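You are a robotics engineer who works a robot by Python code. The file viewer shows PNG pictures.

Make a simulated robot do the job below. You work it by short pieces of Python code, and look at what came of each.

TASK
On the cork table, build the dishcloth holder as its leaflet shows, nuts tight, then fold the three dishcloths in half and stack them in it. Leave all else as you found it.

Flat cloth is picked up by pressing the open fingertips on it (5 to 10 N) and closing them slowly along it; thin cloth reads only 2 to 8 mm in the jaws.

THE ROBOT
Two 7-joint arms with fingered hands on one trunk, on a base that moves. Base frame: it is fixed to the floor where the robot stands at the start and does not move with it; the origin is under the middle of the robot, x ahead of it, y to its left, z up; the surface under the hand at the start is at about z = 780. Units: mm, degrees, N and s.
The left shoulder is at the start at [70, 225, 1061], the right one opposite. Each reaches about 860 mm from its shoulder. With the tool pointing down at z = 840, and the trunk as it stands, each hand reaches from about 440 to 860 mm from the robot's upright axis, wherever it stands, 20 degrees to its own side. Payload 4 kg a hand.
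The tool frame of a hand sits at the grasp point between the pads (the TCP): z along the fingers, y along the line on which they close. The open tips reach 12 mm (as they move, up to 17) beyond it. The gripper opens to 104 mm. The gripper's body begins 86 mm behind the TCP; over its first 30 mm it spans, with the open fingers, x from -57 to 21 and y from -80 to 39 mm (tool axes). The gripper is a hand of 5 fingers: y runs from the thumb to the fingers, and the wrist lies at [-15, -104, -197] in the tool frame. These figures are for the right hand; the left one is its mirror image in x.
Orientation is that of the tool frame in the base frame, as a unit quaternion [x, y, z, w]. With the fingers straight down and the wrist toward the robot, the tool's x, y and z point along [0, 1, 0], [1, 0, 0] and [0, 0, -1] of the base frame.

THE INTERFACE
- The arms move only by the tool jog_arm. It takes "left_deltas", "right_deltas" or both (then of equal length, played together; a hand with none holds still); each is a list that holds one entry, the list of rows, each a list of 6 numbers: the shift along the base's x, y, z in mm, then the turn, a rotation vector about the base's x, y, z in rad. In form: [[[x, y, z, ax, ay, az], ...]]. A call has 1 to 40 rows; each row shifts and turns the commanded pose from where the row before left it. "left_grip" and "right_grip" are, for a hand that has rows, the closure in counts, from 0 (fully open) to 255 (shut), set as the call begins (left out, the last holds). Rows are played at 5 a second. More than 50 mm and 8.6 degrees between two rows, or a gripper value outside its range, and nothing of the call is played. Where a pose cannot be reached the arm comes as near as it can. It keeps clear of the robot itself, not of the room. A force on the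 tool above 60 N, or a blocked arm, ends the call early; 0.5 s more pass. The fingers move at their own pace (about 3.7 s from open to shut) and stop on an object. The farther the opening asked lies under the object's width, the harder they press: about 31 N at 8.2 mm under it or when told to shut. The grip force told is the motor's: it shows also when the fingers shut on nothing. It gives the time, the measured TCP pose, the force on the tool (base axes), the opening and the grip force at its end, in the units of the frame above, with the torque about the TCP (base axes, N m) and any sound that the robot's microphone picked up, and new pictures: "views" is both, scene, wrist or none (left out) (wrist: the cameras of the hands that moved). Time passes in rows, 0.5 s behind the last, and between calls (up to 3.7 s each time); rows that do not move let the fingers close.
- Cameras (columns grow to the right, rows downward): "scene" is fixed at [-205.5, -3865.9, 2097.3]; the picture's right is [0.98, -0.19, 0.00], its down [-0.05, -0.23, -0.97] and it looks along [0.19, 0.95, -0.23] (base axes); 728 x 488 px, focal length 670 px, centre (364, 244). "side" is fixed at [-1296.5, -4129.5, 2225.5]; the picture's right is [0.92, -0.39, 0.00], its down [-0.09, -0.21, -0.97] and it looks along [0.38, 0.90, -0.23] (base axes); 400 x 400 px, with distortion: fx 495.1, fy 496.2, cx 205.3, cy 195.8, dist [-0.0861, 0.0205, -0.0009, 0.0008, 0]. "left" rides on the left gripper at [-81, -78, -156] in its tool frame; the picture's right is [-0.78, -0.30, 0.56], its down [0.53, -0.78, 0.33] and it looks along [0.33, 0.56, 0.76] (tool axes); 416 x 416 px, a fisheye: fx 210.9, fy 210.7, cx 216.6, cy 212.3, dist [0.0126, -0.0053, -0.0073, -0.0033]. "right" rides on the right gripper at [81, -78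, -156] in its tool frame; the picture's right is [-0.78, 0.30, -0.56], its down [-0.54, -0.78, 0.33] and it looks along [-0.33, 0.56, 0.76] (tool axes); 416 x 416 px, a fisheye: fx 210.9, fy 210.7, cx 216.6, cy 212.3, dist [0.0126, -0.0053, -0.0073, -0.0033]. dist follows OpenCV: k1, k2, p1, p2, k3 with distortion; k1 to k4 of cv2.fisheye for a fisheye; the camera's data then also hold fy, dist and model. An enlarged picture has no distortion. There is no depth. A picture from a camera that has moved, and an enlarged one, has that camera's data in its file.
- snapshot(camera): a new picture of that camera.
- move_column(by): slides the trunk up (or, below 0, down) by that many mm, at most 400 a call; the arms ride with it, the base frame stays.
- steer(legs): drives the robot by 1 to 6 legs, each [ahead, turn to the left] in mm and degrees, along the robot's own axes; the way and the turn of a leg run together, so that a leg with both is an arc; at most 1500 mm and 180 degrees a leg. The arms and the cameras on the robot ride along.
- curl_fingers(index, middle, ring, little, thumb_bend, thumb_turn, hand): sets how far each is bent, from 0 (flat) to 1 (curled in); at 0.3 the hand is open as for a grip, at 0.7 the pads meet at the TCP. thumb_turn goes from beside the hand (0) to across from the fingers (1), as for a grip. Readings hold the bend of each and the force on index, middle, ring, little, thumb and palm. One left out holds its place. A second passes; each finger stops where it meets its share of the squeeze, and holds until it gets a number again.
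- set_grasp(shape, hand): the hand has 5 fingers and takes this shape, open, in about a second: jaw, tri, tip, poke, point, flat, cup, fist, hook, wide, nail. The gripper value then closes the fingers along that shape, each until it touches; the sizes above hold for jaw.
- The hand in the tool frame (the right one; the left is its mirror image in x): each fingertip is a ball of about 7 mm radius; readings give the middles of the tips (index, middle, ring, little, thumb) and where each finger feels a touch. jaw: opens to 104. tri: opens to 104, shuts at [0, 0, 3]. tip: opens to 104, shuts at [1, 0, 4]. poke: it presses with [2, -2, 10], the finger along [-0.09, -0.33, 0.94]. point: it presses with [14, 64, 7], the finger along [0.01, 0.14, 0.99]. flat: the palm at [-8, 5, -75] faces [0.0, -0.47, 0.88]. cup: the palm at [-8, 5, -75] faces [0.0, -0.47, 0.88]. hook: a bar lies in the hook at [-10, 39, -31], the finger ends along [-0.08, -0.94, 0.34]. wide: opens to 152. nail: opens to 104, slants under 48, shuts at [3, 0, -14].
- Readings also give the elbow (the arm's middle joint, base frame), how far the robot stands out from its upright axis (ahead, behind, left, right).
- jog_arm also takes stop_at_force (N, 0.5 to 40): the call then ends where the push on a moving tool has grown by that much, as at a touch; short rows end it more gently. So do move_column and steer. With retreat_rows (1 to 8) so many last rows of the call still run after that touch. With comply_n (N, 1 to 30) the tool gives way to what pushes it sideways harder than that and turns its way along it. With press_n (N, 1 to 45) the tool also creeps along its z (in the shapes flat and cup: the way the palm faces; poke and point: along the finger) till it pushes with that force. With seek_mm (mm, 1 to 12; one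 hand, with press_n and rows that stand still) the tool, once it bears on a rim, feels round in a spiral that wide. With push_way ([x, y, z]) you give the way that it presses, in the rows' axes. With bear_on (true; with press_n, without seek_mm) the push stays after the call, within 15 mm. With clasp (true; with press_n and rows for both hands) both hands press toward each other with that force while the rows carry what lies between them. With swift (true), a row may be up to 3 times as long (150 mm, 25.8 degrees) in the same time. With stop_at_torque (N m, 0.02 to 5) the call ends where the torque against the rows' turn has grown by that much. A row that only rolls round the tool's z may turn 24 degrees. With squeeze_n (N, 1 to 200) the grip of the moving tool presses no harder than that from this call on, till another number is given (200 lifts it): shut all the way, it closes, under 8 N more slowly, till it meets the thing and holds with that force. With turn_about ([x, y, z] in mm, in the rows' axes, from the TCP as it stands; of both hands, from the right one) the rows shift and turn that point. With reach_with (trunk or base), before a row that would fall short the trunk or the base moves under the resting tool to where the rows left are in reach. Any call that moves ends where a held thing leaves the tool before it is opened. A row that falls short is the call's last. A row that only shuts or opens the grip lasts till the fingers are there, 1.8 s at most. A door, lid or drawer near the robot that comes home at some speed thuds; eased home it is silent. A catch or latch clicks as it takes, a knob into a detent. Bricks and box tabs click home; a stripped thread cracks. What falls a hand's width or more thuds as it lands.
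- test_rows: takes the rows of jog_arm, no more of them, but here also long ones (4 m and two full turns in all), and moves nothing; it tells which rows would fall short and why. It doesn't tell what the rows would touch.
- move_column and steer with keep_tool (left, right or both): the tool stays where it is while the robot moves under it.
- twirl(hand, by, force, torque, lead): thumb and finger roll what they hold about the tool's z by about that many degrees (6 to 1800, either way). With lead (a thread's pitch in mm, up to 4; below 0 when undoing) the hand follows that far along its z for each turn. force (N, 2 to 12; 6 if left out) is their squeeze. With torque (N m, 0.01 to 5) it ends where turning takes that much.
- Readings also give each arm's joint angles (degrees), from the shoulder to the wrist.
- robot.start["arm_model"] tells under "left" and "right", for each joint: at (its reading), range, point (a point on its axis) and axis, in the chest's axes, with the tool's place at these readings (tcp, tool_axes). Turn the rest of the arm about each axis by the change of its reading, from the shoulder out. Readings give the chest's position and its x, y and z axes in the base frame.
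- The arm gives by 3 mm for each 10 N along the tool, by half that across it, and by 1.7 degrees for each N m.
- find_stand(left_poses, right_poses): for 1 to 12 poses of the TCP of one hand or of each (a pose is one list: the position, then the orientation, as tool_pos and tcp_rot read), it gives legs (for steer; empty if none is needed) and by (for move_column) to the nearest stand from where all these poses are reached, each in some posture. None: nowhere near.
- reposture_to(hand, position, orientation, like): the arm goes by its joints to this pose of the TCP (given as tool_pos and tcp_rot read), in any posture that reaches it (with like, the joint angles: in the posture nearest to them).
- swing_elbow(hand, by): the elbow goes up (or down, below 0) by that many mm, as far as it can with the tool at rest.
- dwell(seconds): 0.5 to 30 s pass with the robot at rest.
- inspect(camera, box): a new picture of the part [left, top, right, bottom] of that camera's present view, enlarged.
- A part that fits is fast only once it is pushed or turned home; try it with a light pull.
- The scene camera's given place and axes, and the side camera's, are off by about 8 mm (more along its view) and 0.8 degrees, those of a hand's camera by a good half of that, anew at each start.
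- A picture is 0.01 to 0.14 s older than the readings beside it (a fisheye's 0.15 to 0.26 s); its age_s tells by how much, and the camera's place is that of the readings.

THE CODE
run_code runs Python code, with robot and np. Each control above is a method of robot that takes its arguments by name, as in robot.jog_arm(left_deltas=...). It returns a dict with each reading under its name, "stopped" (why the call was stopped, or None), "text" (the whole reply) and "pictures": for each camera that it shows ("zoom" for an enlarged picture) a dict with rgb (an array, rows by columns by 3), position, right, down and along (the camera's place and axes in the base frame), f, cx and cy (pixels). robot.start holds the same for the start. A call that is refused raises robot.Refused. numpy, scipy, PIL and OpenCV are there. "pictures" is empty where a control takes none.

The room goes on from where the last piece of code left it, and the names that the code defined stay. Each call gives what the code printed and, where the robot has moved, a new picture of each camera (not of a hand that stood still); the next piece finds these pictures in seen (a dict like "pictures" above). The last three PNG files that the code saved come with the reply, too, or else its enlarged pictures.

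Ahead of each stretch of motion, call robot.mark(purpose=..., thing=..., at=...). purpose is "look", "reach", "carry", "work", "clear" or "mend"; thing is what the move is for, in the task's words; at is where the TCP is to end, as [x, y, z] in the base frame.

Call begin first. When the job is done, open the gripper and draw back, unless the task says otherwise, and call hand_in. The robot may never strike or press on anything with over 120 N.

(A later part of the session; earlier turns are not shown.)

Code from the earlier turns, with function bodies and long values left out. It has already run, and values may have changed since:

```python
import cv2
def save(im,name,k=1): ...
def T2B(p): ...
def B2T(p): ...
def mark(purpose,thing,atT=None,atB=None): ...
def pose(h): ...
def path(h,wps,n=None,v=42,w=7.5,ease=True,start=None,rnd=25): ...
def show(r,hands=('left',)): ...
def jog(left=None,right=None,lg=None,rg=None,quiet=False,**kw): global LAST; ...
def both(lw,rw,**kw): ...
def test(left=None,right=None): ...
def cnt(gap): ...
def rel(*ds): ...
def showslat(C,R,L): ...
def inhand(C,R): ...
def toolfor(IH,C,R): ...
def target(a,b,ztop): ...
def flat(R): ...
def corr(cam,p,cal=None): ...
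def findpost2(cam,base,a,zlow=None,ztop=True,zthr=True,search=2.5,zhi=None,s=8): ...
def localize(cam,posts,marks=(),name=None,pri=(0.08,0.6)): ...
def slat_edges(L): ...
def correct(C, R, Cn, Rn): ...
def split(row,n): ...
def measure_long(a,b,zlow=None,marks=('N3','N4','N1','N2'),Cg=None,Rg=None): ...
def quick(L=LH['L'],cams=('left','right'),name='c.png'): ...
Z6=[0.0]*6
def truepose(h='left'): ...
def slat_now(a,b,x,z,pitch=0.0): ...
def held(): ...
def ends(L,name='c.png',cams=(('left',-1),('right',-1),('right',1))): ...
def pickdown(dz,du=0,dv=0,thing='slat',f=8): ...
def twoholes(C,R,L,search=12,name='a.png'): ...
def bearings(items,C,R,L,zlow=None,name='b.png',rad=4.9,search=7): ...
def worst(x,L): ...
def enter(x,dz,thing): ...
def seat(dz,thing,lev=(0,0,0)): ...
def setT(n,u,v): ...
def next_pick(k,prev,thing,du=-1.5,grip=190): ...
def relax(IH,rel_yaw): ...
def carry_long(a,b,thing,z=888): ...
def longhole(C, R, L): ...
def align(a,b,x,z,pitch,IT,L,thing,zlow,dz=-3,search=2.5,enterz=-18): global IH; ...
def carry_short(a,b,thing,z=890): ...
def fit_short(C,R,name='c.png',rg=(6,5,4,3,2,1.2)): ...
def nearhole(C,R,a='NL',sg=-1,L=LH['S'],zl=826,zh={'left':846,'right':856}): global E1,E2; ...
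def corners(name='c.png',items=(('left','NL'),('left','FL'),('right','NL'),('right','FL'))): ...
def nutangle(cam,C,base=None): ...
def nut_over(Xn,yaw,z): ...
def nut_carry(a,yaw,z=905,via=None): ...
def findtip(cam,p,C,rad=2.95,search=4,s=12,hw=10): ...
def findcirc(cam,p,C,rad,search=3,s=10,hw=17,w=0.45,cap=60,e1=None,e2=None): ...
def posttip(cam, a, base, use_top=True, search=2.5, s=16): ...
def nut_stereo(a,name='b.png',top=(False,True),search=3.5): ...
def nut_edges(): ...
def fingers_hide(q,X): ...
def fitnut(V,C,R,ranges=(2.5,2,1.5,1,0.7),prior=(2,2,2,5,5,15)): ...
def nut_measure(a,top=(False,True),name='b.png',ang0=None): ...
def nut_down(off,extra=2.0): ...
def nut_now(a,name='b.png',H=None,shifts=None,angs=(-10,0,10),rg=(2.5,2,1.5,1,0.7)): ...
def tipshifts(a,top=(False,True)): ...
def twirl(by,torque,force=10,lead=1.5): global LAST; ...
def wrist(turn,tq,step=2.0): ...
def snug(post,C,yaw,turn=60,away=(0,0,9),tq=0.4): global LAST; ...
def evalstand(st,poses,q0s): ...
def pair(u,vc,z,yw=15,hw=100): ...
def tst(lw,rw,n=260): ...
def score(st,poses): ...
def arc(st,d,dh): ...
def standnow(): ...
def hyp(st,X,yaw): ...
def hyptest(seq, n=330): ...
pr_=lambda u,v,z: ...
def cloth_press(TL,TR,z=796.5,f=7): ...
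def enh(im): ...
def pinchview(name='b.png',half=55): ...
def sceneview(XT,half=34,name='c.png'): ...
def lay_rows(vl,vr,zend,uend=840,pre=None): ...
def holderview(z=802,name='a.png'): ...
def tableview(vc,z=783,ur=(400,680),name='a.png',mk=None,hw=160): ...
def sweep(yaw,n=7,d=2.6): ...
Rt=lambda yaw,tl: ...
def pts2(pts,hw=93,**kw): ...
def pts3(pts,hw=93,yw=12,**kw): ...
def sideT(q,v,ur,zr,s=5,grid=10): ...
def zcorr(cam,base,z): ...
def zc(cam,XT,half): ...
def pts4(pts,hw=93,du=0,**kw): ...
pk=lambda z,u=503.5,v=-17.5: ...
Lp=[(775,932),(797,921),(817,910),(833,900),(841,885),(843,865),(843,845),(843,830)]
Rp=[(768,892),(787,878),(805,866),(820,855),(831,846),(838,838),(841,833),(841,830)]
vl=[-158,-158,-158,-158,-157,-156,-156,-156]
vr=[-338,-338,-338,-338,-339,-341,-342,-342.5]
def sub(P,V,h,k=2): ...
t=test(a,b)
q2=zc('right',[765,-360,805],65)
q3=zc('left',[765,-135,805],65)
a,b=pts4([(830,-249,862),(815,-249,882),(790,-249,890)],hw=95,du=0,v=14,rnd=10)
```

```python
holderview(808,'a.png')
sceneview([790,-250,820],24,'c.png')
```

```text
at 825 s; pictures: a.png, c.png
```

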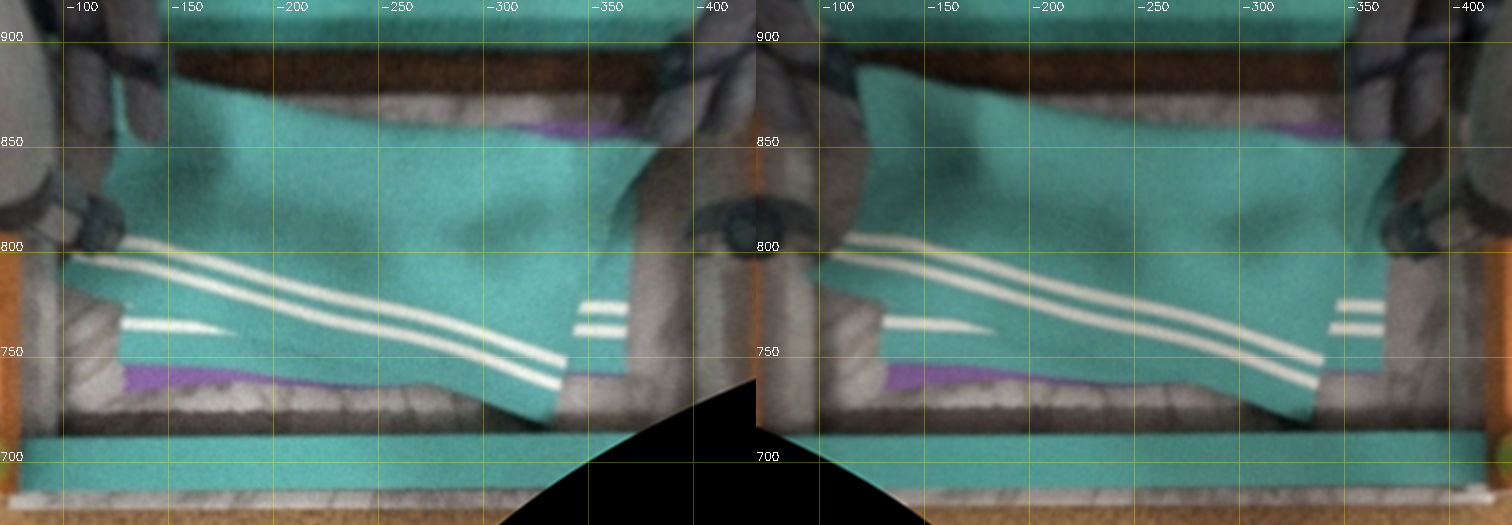

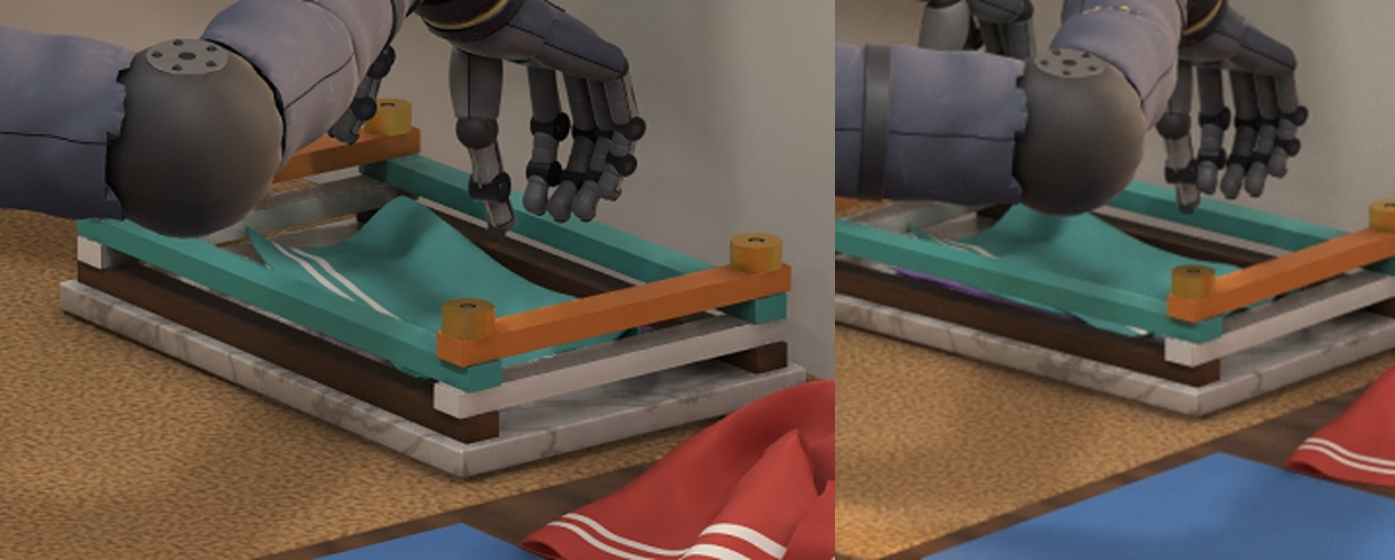

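```python
lw=[(T2B([777,-153,850]),Rt(-22,8)),(T2B([774,-153,826]),None)]; rw=[(T2B([752,-323,850]),Rt(22,8)),(T2B([746,-321,826]),None)]
a,b=both(lw,rw,v=12,rnd=8); t=test(a,b)
a2,b2=both(lw+[(T2B([750,-181,820]),None)],rw+[(T2B([764,-350,820]),None)],v=12,rnd=0); t2=test(a2,b2)
if t['text'].startswith('every') and t2['text'].startswith('every'):
    mark('mend','teal dishcloth',[774,-153,820])
    r=jog(a,b,lg=cnt(13),rg=cnt(13))
    if not r['stopped']: r=jog([Z6]*6,[Z6]*6,press_n=3)
```

```text
every row is in reach
left fingertips at the last pose, as now bent (base frame): [[788.0, 155.0, 821.0], [788.0, 172.0, 820.0], [789.0, 190.0, 823.0], [792.0, 205.0, 833.0], [754.0, 161.0, 826.0]]
right fingertips at the last pose, as now bent (base frame): [[819.0, 12.0, 820.0], [831.0, 0.0, 819.0], [844.0, -12.0, 822.0], [857.0, -20.0, 833.0], [799.0, -18.0, 826.0]]
every row is in reach
left fingertips at the last pose, as now bent (base frame): [[777.0, 120.0, 814.0], [777.0, 137.0, 813.0], [778.0, 155.0, 816.0], [781.0, 170.0, 827.0], [743.0, 126.0, 820.0]]
right fingertips at the last pose, as now bent (base frame): [[847.0, -8.0, 814.0], [859.0, -20.0, 813.0], [872.0, -31.0, 816.0], [885.0, -40.0, 827.0], [826.0, -37.0, 820.0]]
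t 827.0 stopped None []
left T [ 773.7 -153.2  826.7] yaw -22.15 zax [-0.14  -0.002 -0.99 ] F [-0.9  0.2  0.4] gap 13.7 gf 0.1 ff [0.0, 0.1, 0.0, 0.1, 0.1, 0.0]
   tips [[-6.0, 13.8, 4.5], [11.4, 14.4, 3.9], [28.1, 14.4, 0.3], [43.9, 15.4, -13.0], [0.4, -14.2, 2.9]] q [87.0, 3.0, -89.0, 62.0, 70.0, -64.0, 42.0] elb [ 534.  156. 1040.] chestz 1058.5
right T [ 746.4 -321.2  825.7] yaw 22.03 zax [-0.137 -0.    -0.991] F [-0.4 -0.   1.1] gap 12.0 gf 0.0 ff [0.0, 0.0, 0.0, 0.0, 0.1, 0.0]
   tips [[6.1, 12.5, 3.9], [-10.6, 12.6, 4.9], [-27.7, 14.2, 0.1], [-43.2, 15.7, -12.4], [0.2, -14.0, 2.7]] q [78.0, 52.0, -77.0, 89.0, -103.0, 64.0, -164.0] elb [ 421. -541. 1017.] chestz 1058.5
t 828.6 stopped None []
left T [ 772.8 -153.4  818.6] yaw -22.3 zax [-0.139  0.001 -0.99 ] F [-0.8  0.9  0.1] gap 13.7 gf 0.0 ff [0.0, 0.0, 0.0, 0.0, 0.0, 0.0]
   tips [[-6.0, 13.8, 4.5], [11.4, 14.4, 3.9], [28.1, 14.4, 0.3], [43.9, 15.4, -13.0], [0.4, -14.2, 2.9]] q [86.0, 3.0, -89.0, 62.0, 69.0, -64.0, 42.0] elb [ 534.  156. 1035.] chestz 1058.5
right T [ 746.2 -321.5  821.7] yaw 22.03 zax [-0.137 -0.    -0.991] F [-0.8 -0.8  0.7] gap 12.0 gf 0.1 ff [0.1, 0.0, 0.0, 0.1, 0.1, 0.0]
   tips [[6.1, 12.5, 3.9], [-10.6, 12.6, 4.9], [-27.7, 14.2, 0.1], [-43.2, 15.7, -12.4], [0.2, -14.0, 2.7]] q [78.0, 52.0, -77.0, 89.0, -103.0, 64.0, -164.0] elb [ 420. -540. 1016.] chestz 1058.5
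at 829 s; pictures: scene, right, left, side
```

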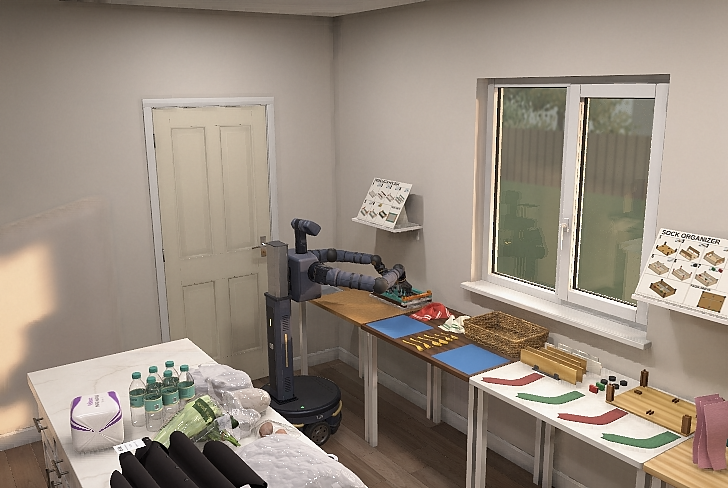

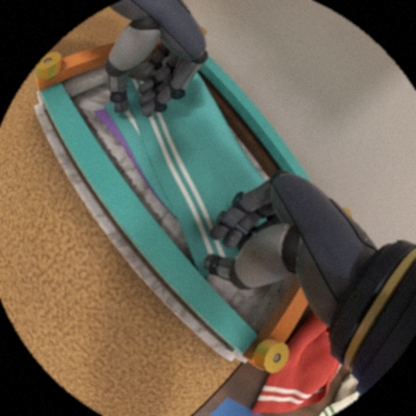

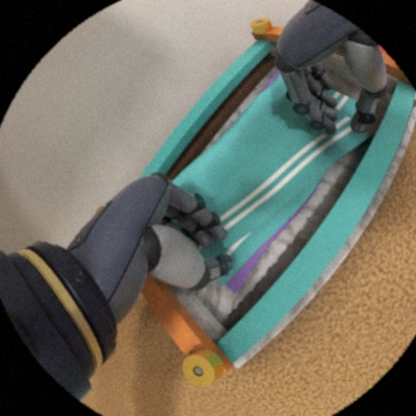

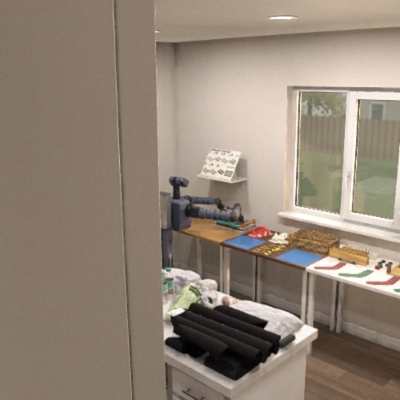

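```python
holderview(807,'a.png')
sceneview([770,-250,850],30,'c.png')
```

```text
at 829 s; pictures: a.png, c.png
```

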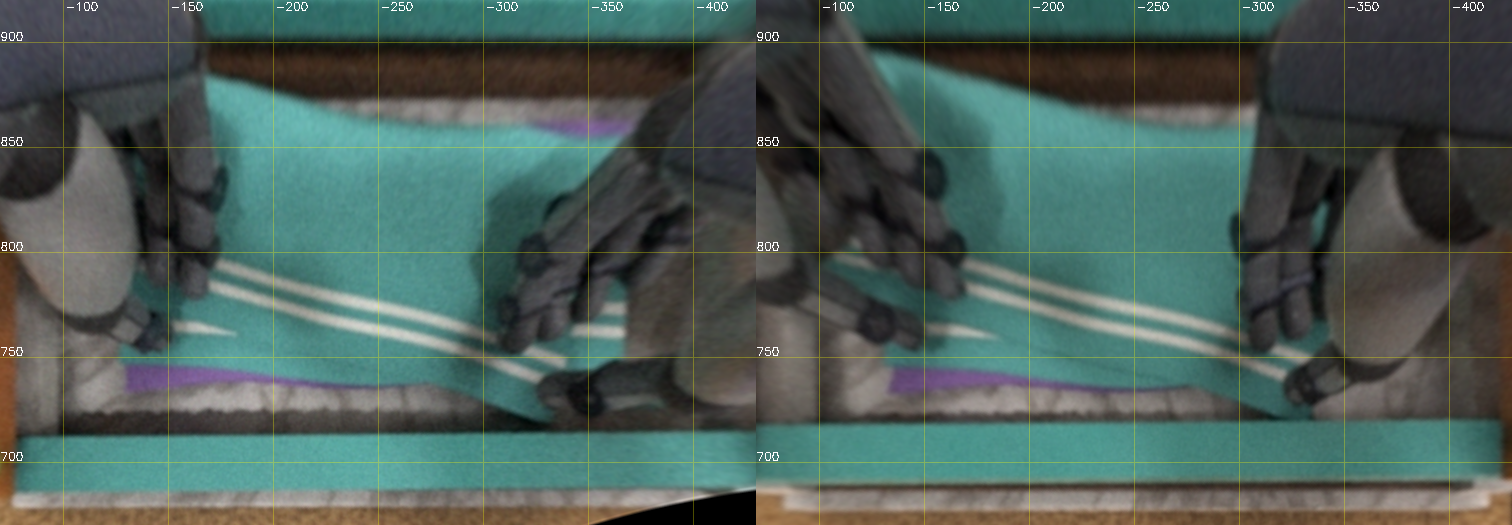

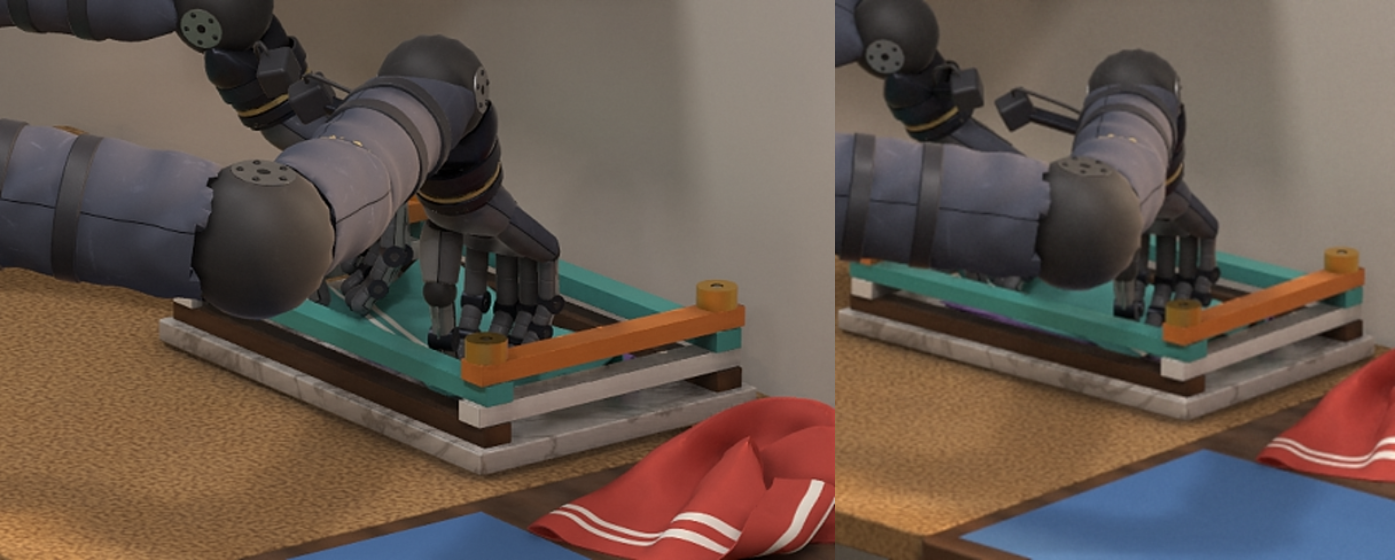

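```python
r=jog([Z6]*6,[Z6]*6,press_n=3.5)
mark('mend','teal dishcloth',[763,-164,816])
r=jog(rel(*[(-2.4,-2.8,0)]*4)+[Z6],rel(*[(1.8,-2.9,0)]*4)+[Z6])
```

```text
t 830.3 stopped None []
left T [ 771.8 -153.6  815.2] yaw -22.14 zax [-0.138 -0.001 -0.99 ] F [0.8 1.9 3. ] gap 13.7 gf 0.0 ff [0.1, 0.0, 0.0, 0.0, 0.0, 0.0]
   tips [[-6.0, 13.8, 4.5], [10.5, 13.4, 3.7], [28.1, 14.4, 0.3], [43.9, 15.4, -13.0], [0.4, -14.2, 2.9]] q [86.0, 3.0, -89.0, 63.0, 68.0, -64.0, 43.0] elb [ 533.  156. 1033.] chestz 1058.6
right T [ 744.5 -321.   816.3] yaw 22.13 zax [-0.137 -0.    -0.991] F [0.4 0.  0.8] gap 12.0 gf 0.1 ff [0.0, 0.0, 0.0, 0.1, 0.0, 0.0]
   tips [[6.1, 12.5, 3.9], [-10.6, 12.6, 4.9], [-27.7, 14.2, 0.1], [-43.2, 15.7, -12.4], [0.2, -14.0, 2.7]] q [77.0, 52.0, -77.0, 89.0, -103.0, 63.0, -164.0] elb [ 419. -541. 1014.] chestz 1058.6
t 831.7 stopped None []
left T [ 762.7 -163.8  815.2] yaw -22.22 zax [-0.139  0.001 -0.99 ] F [-0.1  3.2  2.5] gap 14.3 gf 0.0 ff [0.0, 0.1, 0.0, 0.0, 0.0, 0.0]
   tips [[-6.0, 13.8, 4.5], [10.5, 13.4, 3.7], [28.1, 14.4, 0.3], [43.9, 15.4, -13.0], [0.4, -14.9, 3.7]] q [86.0, 2.0, -89.0, 64.0, 68.0, -64.0, 45.0] elb [ 534.  152. 1033.] chestz 1058.5
right T [ 751.9 -332.9  816.7] yaw 22.03 zax [-0.137 -0.    -0.991] F [-0.1  0.9  0.7] gap 12.3 gf 0.1 ff [0.0, 0.1, 0.0, 0.0, 0.1, 0.0]
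   tips [[6.1, 12.5, 3.9], [-10.6, 12.6, 4.9], [-27.7, 14.2, 0.1], [-43.2, 15.7, -12.4], [0.2, -14.0, 2.7]] q [77.0, 52.0, -77.0, 87.0, -102.0, 63.0, -166.0] elb [ 419. -541. 1014.] chestz 1058.5
at 832 s; pictures: scene, right, left, side
```

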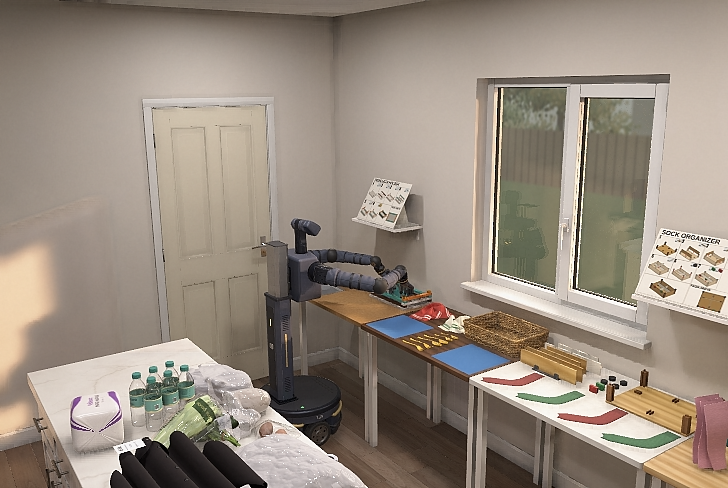

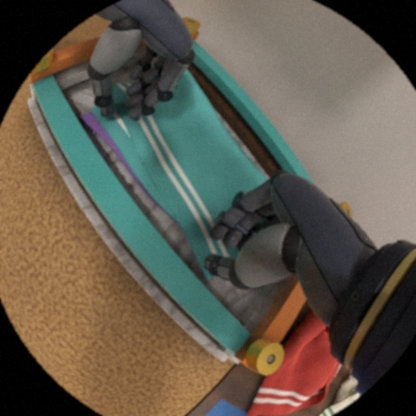

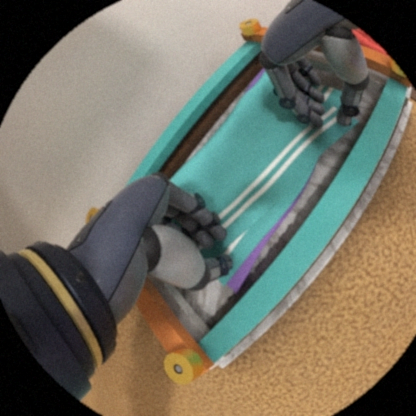

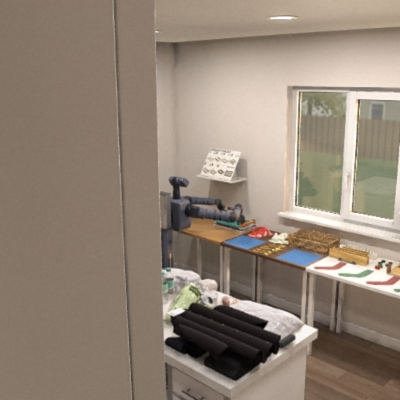

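```python
holderview(807,'a.png')
q2=zc('left',[760,-335,805],40); q3=zc('right',[765,-150,805],40)
save(np.hstack([cv2.resize(q3['rgb'],(700,700)),cv2.resize(q2['rgb'],(700,700))]),'b.png')
```

```text
at 832 s; pictures: a.png, b.png
```

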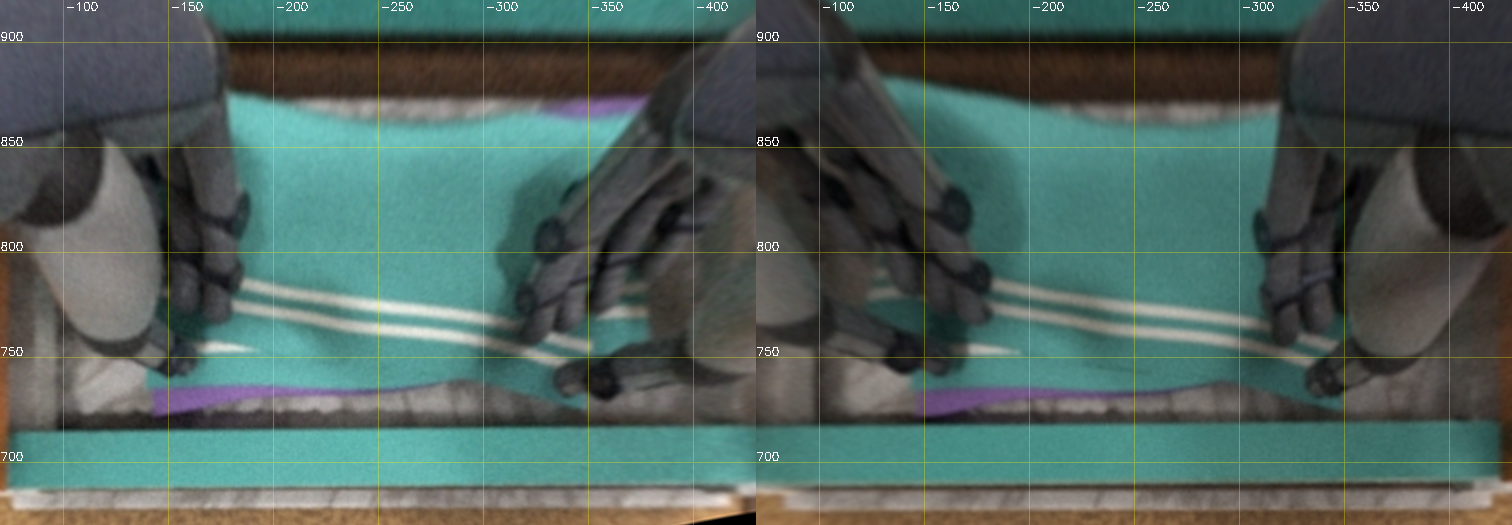

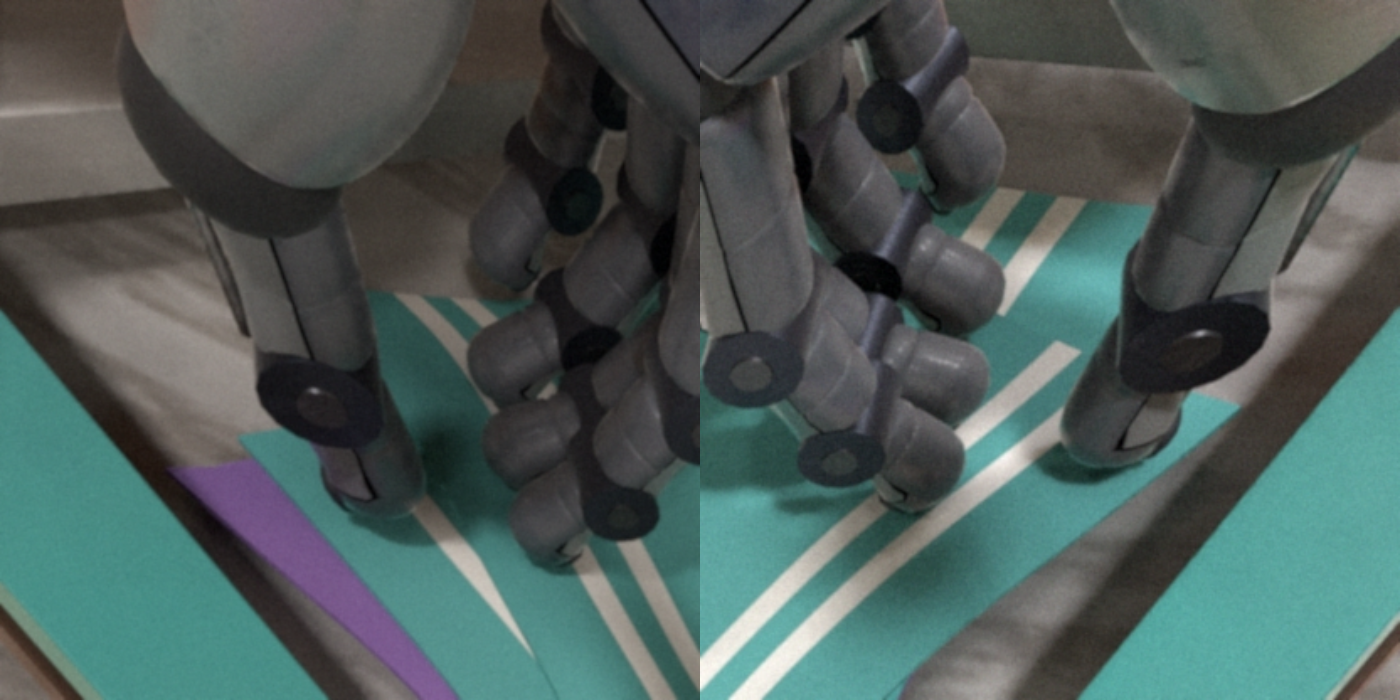

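```python
mark('mend','purple dishcloth',[772,-153,816])
r=jog(rel(*[(2.5,2.9,0)]*4)+[Z6],rel(*[(-1.9,3.0,0)]*4)+[Z6])
r=jog(rel((0,0,4),(0,0,10),(1,0,16),(2,0,18),(2,0,12)),rel((0,0,4),(1,0,10),(2,0,16),(4,-2,18),(4,-3,12)))
```

```text
t 832.9 stopped None []
left T [ 771.8 -154.7  815.5] yaw -22.3 zax [-0.137 -0.003 -0.991] F [-0.8 -0.6  3.4] gap 13.7 gf 0.0 ff [0.0, 0.1, 0.1, 0.1, 0.0, 0.0]
   tips [[-6.0, 13.8, 4.5], [10.5, 13.4, 3.7], [28.1, 14.4, 0.3], [43.9, 15.4, -13.0], [0.4, -14.9, 3.7]] q [85.0, 3.0, -89.0, 62.0, 68.0, -64.0, 42.0] elb [ 534.  156. 1032.] chestz 1058.6
right T [ 744.  -321.3  816.6] yaw 22.03 zax [-0.137 -0.    -0.991] F [ 0.1  0.2 -0.2] gap 12.3 gf 0.0 ff [0.1, 0.1, 0.0, 0.0, 0.1, 0.1]
   tips [[6.1, 12.5, 3.9], [-10.6, 12.6, 4.9], [-27.7, 14.2, 0.1], [-43.2, 15.7, -12.4], [0.2, -14.0, 2.7]] q [77.0, 52.0, -77.0, 89.0, -103.0, 63.0, -164.0] elb [ 419. -541. 1014.] chestz 1058.6
t 834.4 stopped None []
left T [ 777.4 -152.7  873.1] yaw -22.22 zax [-0.139  0.001 -0.99 ] F [-0.8 -0.1 -1.8] gap 14.0 gf 0.0 ff [0.1, 0.0, 0.0, 0.1, 0.0, 0.0]
   tips [[-6.0, 13.8, 4.5], [10.9, 14.1, 5.0], [28.1, 14.4, 0.3], [43.9, 15.4, -13.0], [0.4, -14.9, 3.7]] q [90.0, 3.0, -86.0, 61.0, 72.0, -68.0, 40.0] elb [ 535.  153. 1062.] chestz 1057.9
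right T [ 755.9 -326.1  876. ] yaw 22.13 zax [-0.137 -0.003 -0.991] F [-0.6  0.2  0.2] gap 12.3 gf 0.1 ff [0.0, 0.0, 0.0, 0.0, 0.1, 0.1]
   tips [[6.1, 12.5, 3.9], [-10.6, 12.6, 4.9], [-27.7, 14.2, 0.1], [-43.2, 15.7, -12.4], [0.2, -14.0, 2.7]] q [84.0, 51.0, -76.0, 86.0, -99.0, 69.0, -166.0] elb [ 429. -536. 1038.] chestz 1057.9
at 834 s; pictures: scene, right, left, side
```

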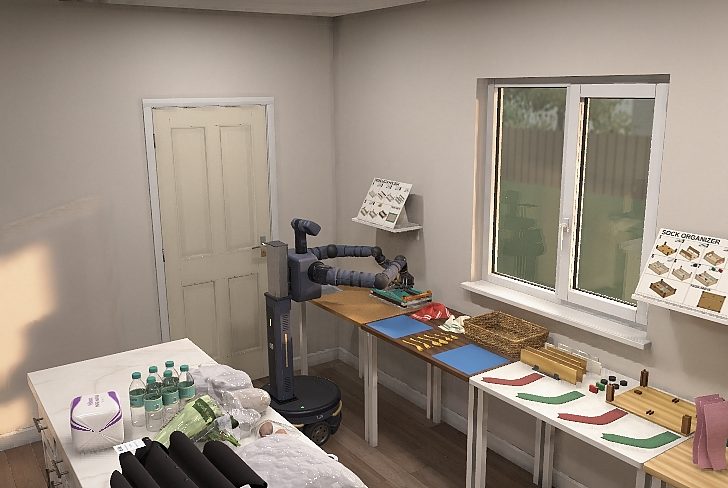

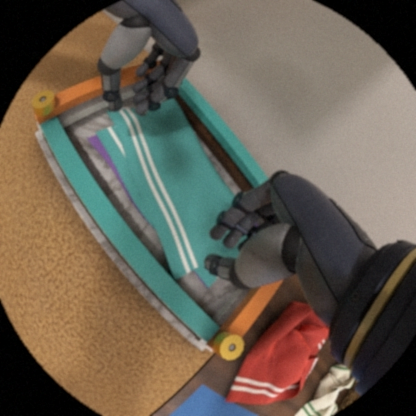

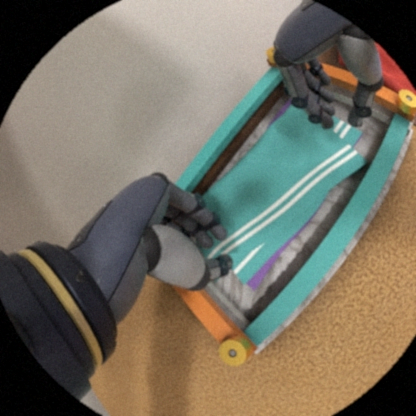

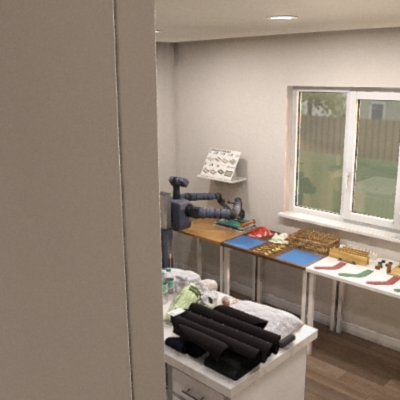

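```python
holderview(802,'a.png')
q2=zc('left',[740,-335,803],36); q3=zc('right',[775,-120,803],36)
save(np.hstack([cv2.resize(q3['rgb'],(700,700)),cv2.resize(q2['rgb'],(700,700))]),'b.png')
sceneview([790,-250,820],24,'c.png')
```

```text
at 834 s; pictures: a.png, b.png, c.png
```

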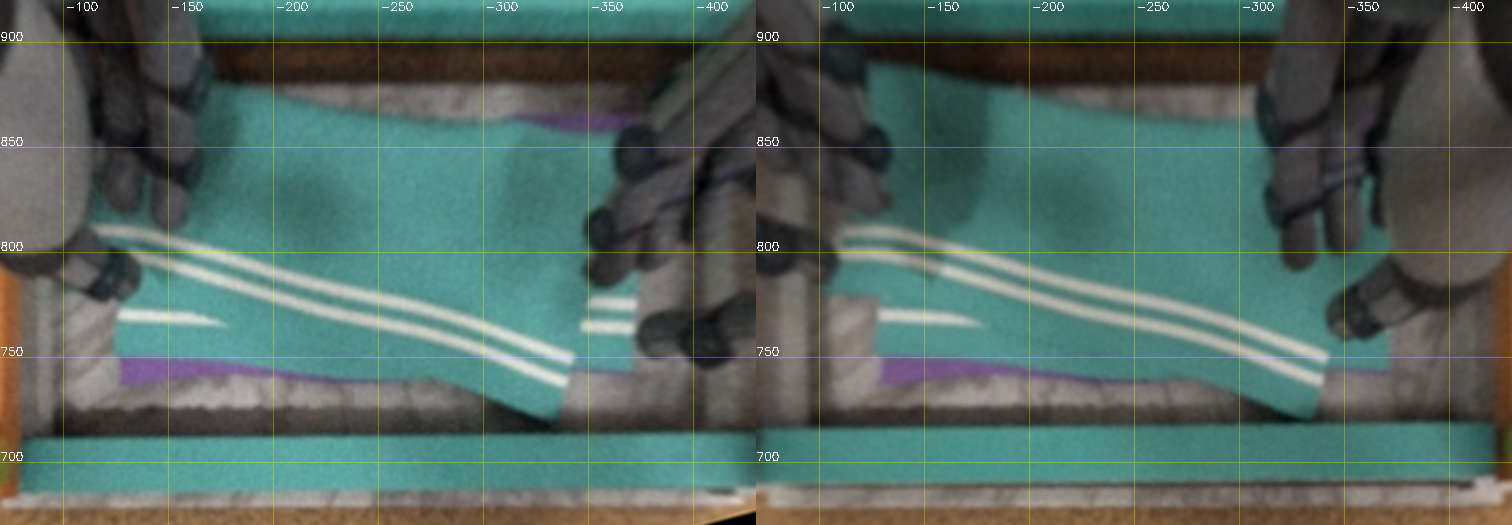

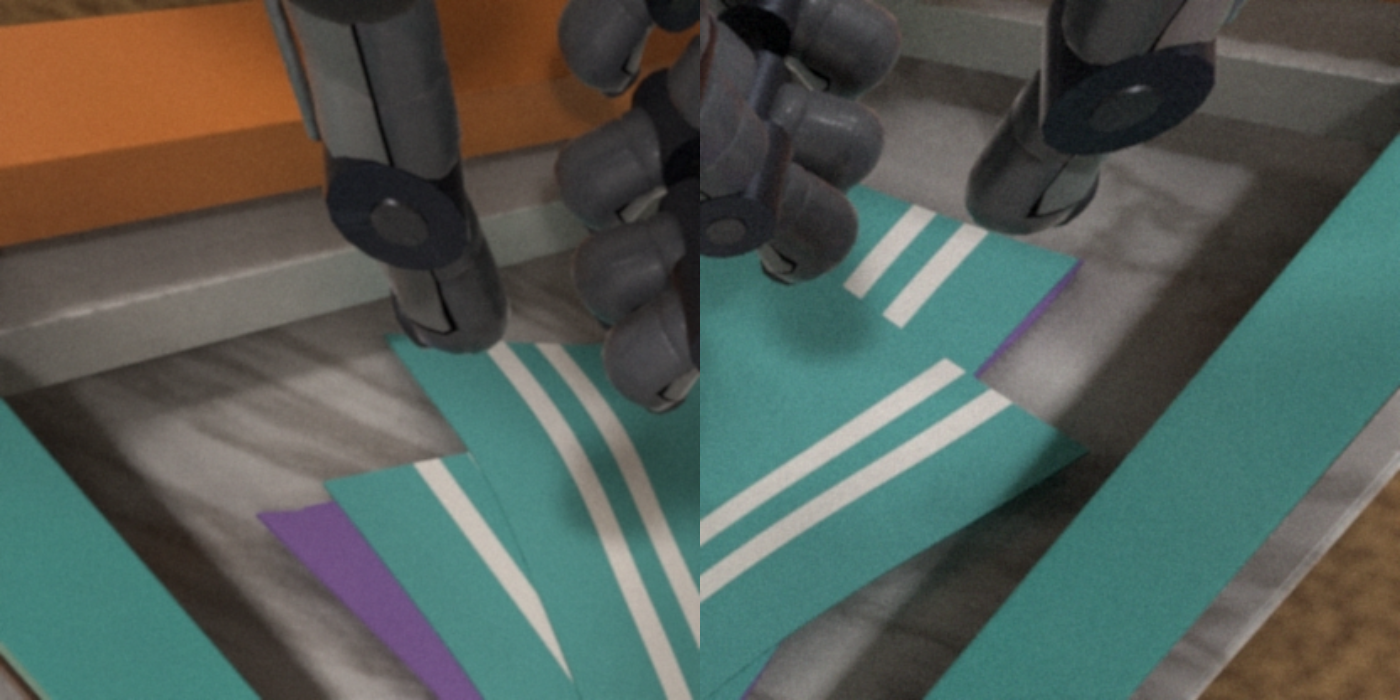

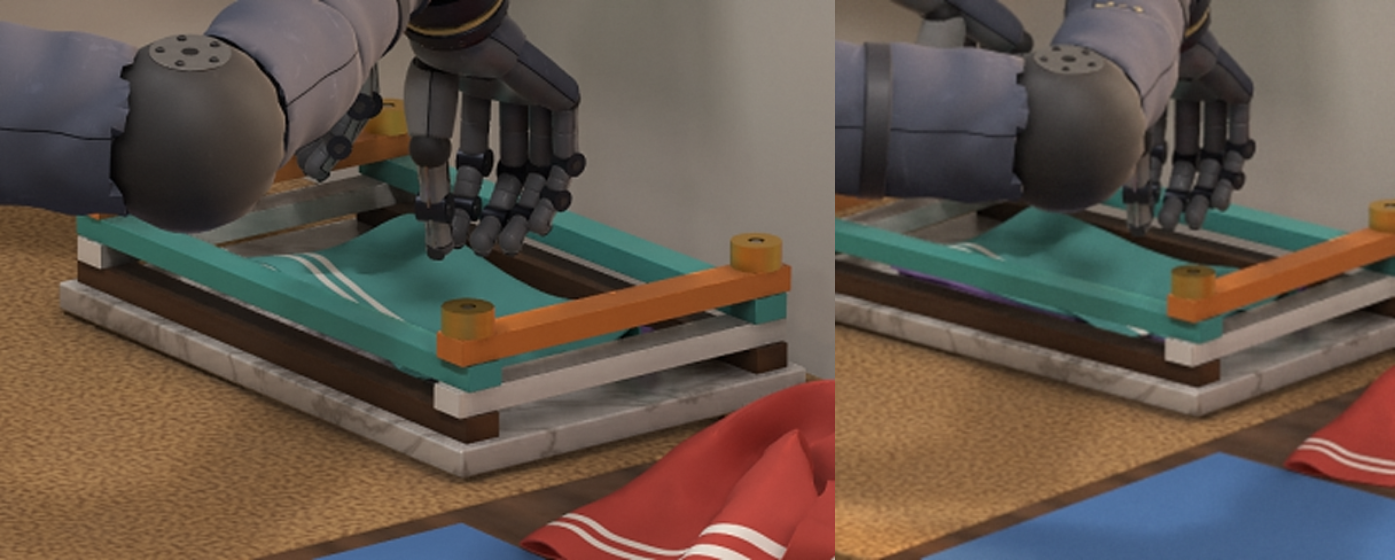

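```python
mark('mend','teal dishcloth',[708,-308,812])
r=robot.curl_fingers(hand='right',index=0.55,middle=0.55,ring=0.55,little=0.55,thumb_bend=0.0,thumb_turn=0.0); LAST=r; show(r,('right',))
```

```text
t 835.6 stopped None []
right T [ 755.9 -326.2  876.2] yaw 22.03 zax [-0.138 -0.001 -0.99 ] F [-0.6 -0.5  0.5] gap 93.5 gf 0.1 ff [0.0, 0.1, 0.1, 0.1, 0.0, 0.0]
   tips [[6.0, 27.1, 3.2], [-11.0, 27.0, 4.0], [-28.1, 27.6, -0.1], [-44.2, 28.6, -12.2], [30.9, -78.0, -11.2]] q [84.0, 51.0, -76.0, 86.0, -99.0, 70.0, -166.0] elb [ 429. -536. 1038.] chestz 1057.9
at 836 s; pictures: scene, right, side
```

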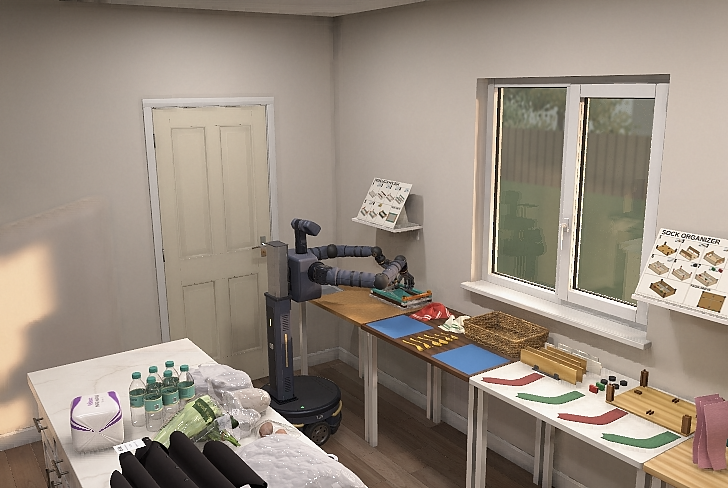

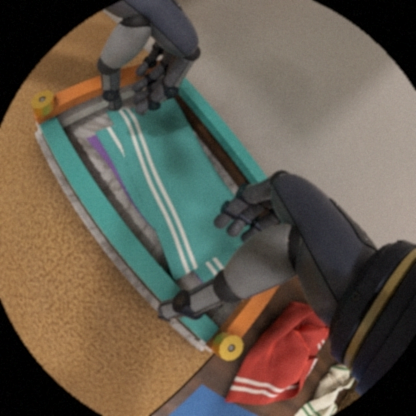

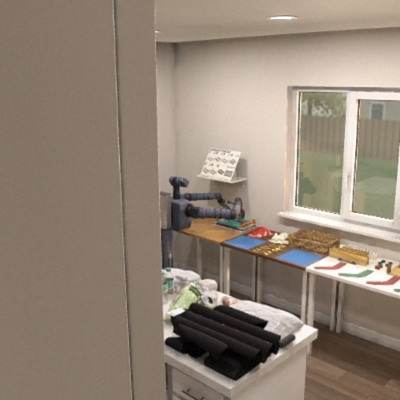

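```python
sceneview([760,-300,890],26,'c.png')
q=zc('left',B2T(pose('right')[0])+[0,0,30],70); save(cv2.resize(q['rgb'],(700,700)),'a.png')
```

```text
at 836 s; pictures: c.png, a.png
```

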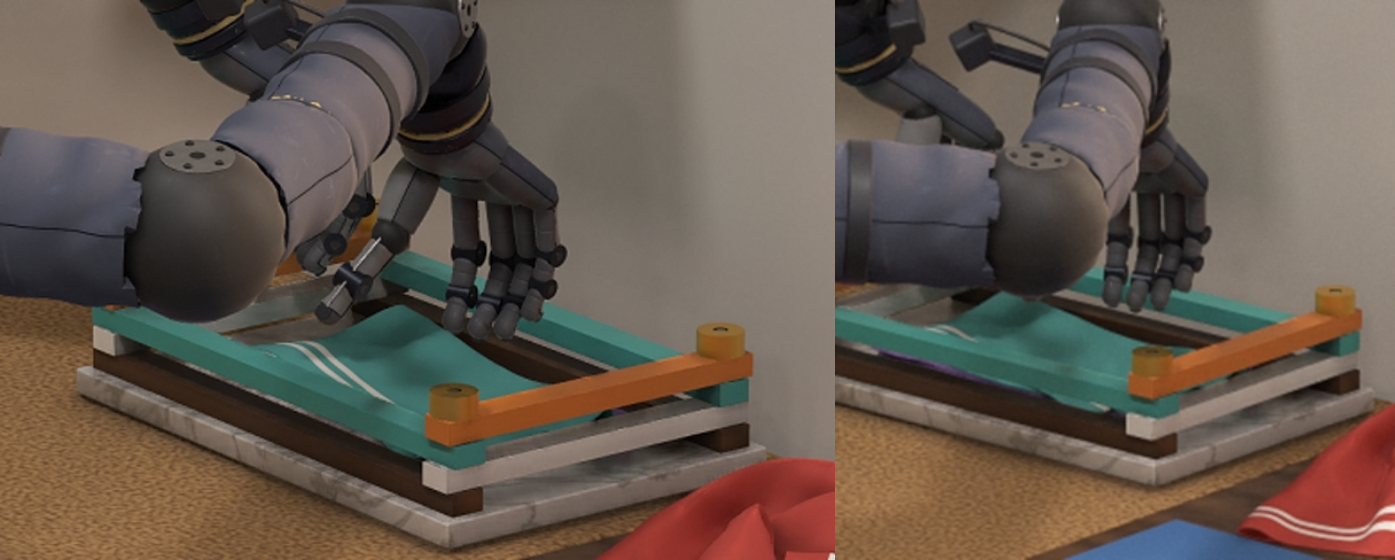

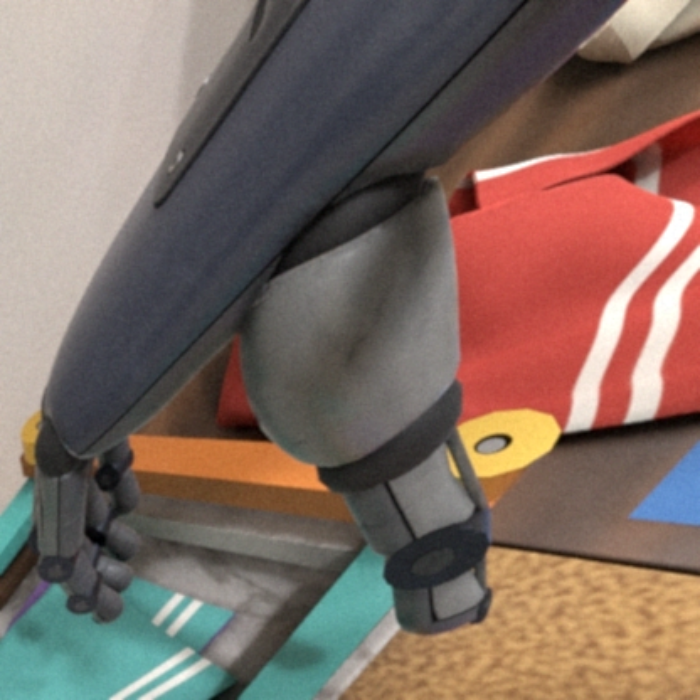

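```python
Rr=Rt(5,2); tipT=lambda h,i: B2T(pose(h)[0]+pose(h)[1]@np.array(LAST[h+'_fingertips'][i]))
X=T2B([730.5,-317,806])-Rr@np.array([-11,27,4.0]); print(B2T(X))
b=path('right',[(X+[0,0,62],Rr),(X+[0,0,25],None),(X+[0,0,3],None)],v=14,rnd=8); t=test(None,b)
if t['text'].startswith('every'):
    r=jog(None,b)
    if not r['stopped']: r=jog(None,[Z6]*7,press_n=4)
print([tipT('right',i).round(1) for i in range(5)])
```

```text
[ 702.80059707 -308.39506338  810.96972264]
every row is in reach
right fingertips at the last pose, as now bent (base frame): [[788.0, 9.0, 809.0], [796.0, -6.0, 809.0], [804.0, -21.0, 813.0], [813.0, -33.0, 825.0], [684.0, -18.0, 828.0]]
t 838.3 stopped None []
right T [ 702.5 -308.6  814.4] yaw 5.25 zax [-0.031  0.002 -1.   ] F [-0.9 -0.1  1.4] gap 129.1 gf 0.1 ff [0.0, 0.1, 0.1, 0.0, 0.0, 0.1]
   tips [[6.0, 27.1, 3.2], [-11.0, 27.0, 4.0], [-28.1, 27.6, -0.1], [-44.2, 28.6, -12.2], [100.1, -57.2, -67.6]] q [76.0, 58.0, -80.0, 109.0, -124.0, 66.0, -129.0] elb [ 394. -561. 1015.] chestz 1057.9
t 839.9 stopped None []
right T [ 702.5 -308.1  810.6] yaw 5.41 zax [-0.03   0.003 -1.   ] F [0.9 0.1 3.5] gap 140.0 gf 0.3 ff [0.2, 0.0, 0.0, 0.1, 0.0, 0.1]
   tips [[6.0, 27.1, 3.2], [-10.8, 25.8, 3.2], [-28.1, 27.6, -0.1], [-42.3, 29.3, -11.6], [105.9, -45.1, -88.4]] q [76.0, 58.0, -80.0, 109.0, -125.0, 66.0, -129.0] elb [ 394. -561. 1014.] chestz 1057.9
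[array([ 728.8, -299.5,  806.6]), array([ 729.1, -316.4,  806.6]), array([ 732.6, -333.4,  809.7]), array([ 736. , -347.5,  821.1]), array([ 650.2, -207.2,  900.9])]
at 840 s; pictures: scene, right, side
```

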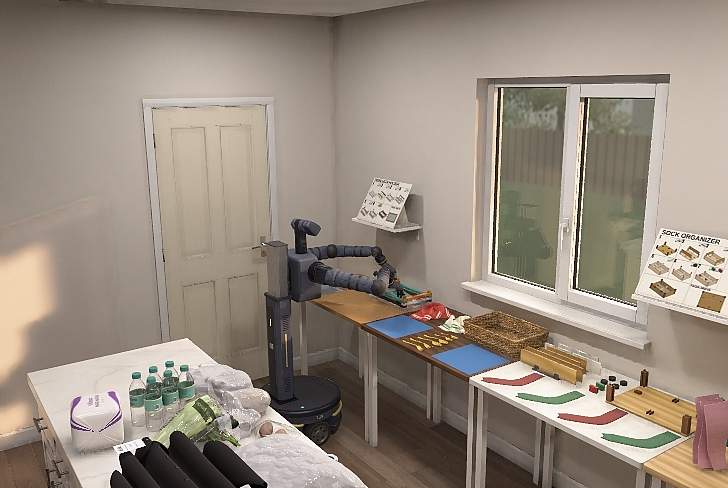

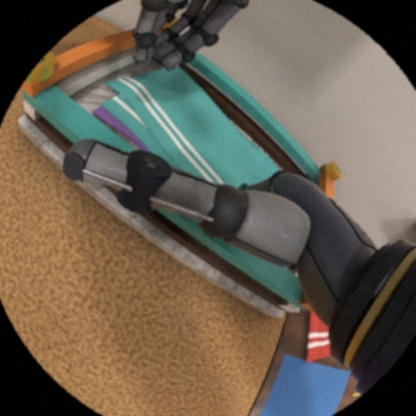

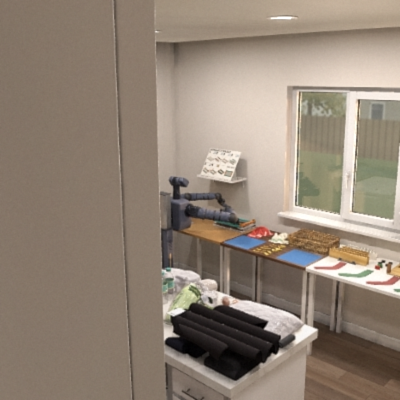

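```python
holderview(801,'a.png')
q2=zc('left',[735,-325,803],30); q3=zc('right',[735,-325,803],50)
save(np.hstack([cv2.resize(q2['rgb'],(700,700)),cv2.resize(q3['rgb'],(700,700))]),'b.png')
```

```text
at 840 s; pictures: a.png, b.png
```

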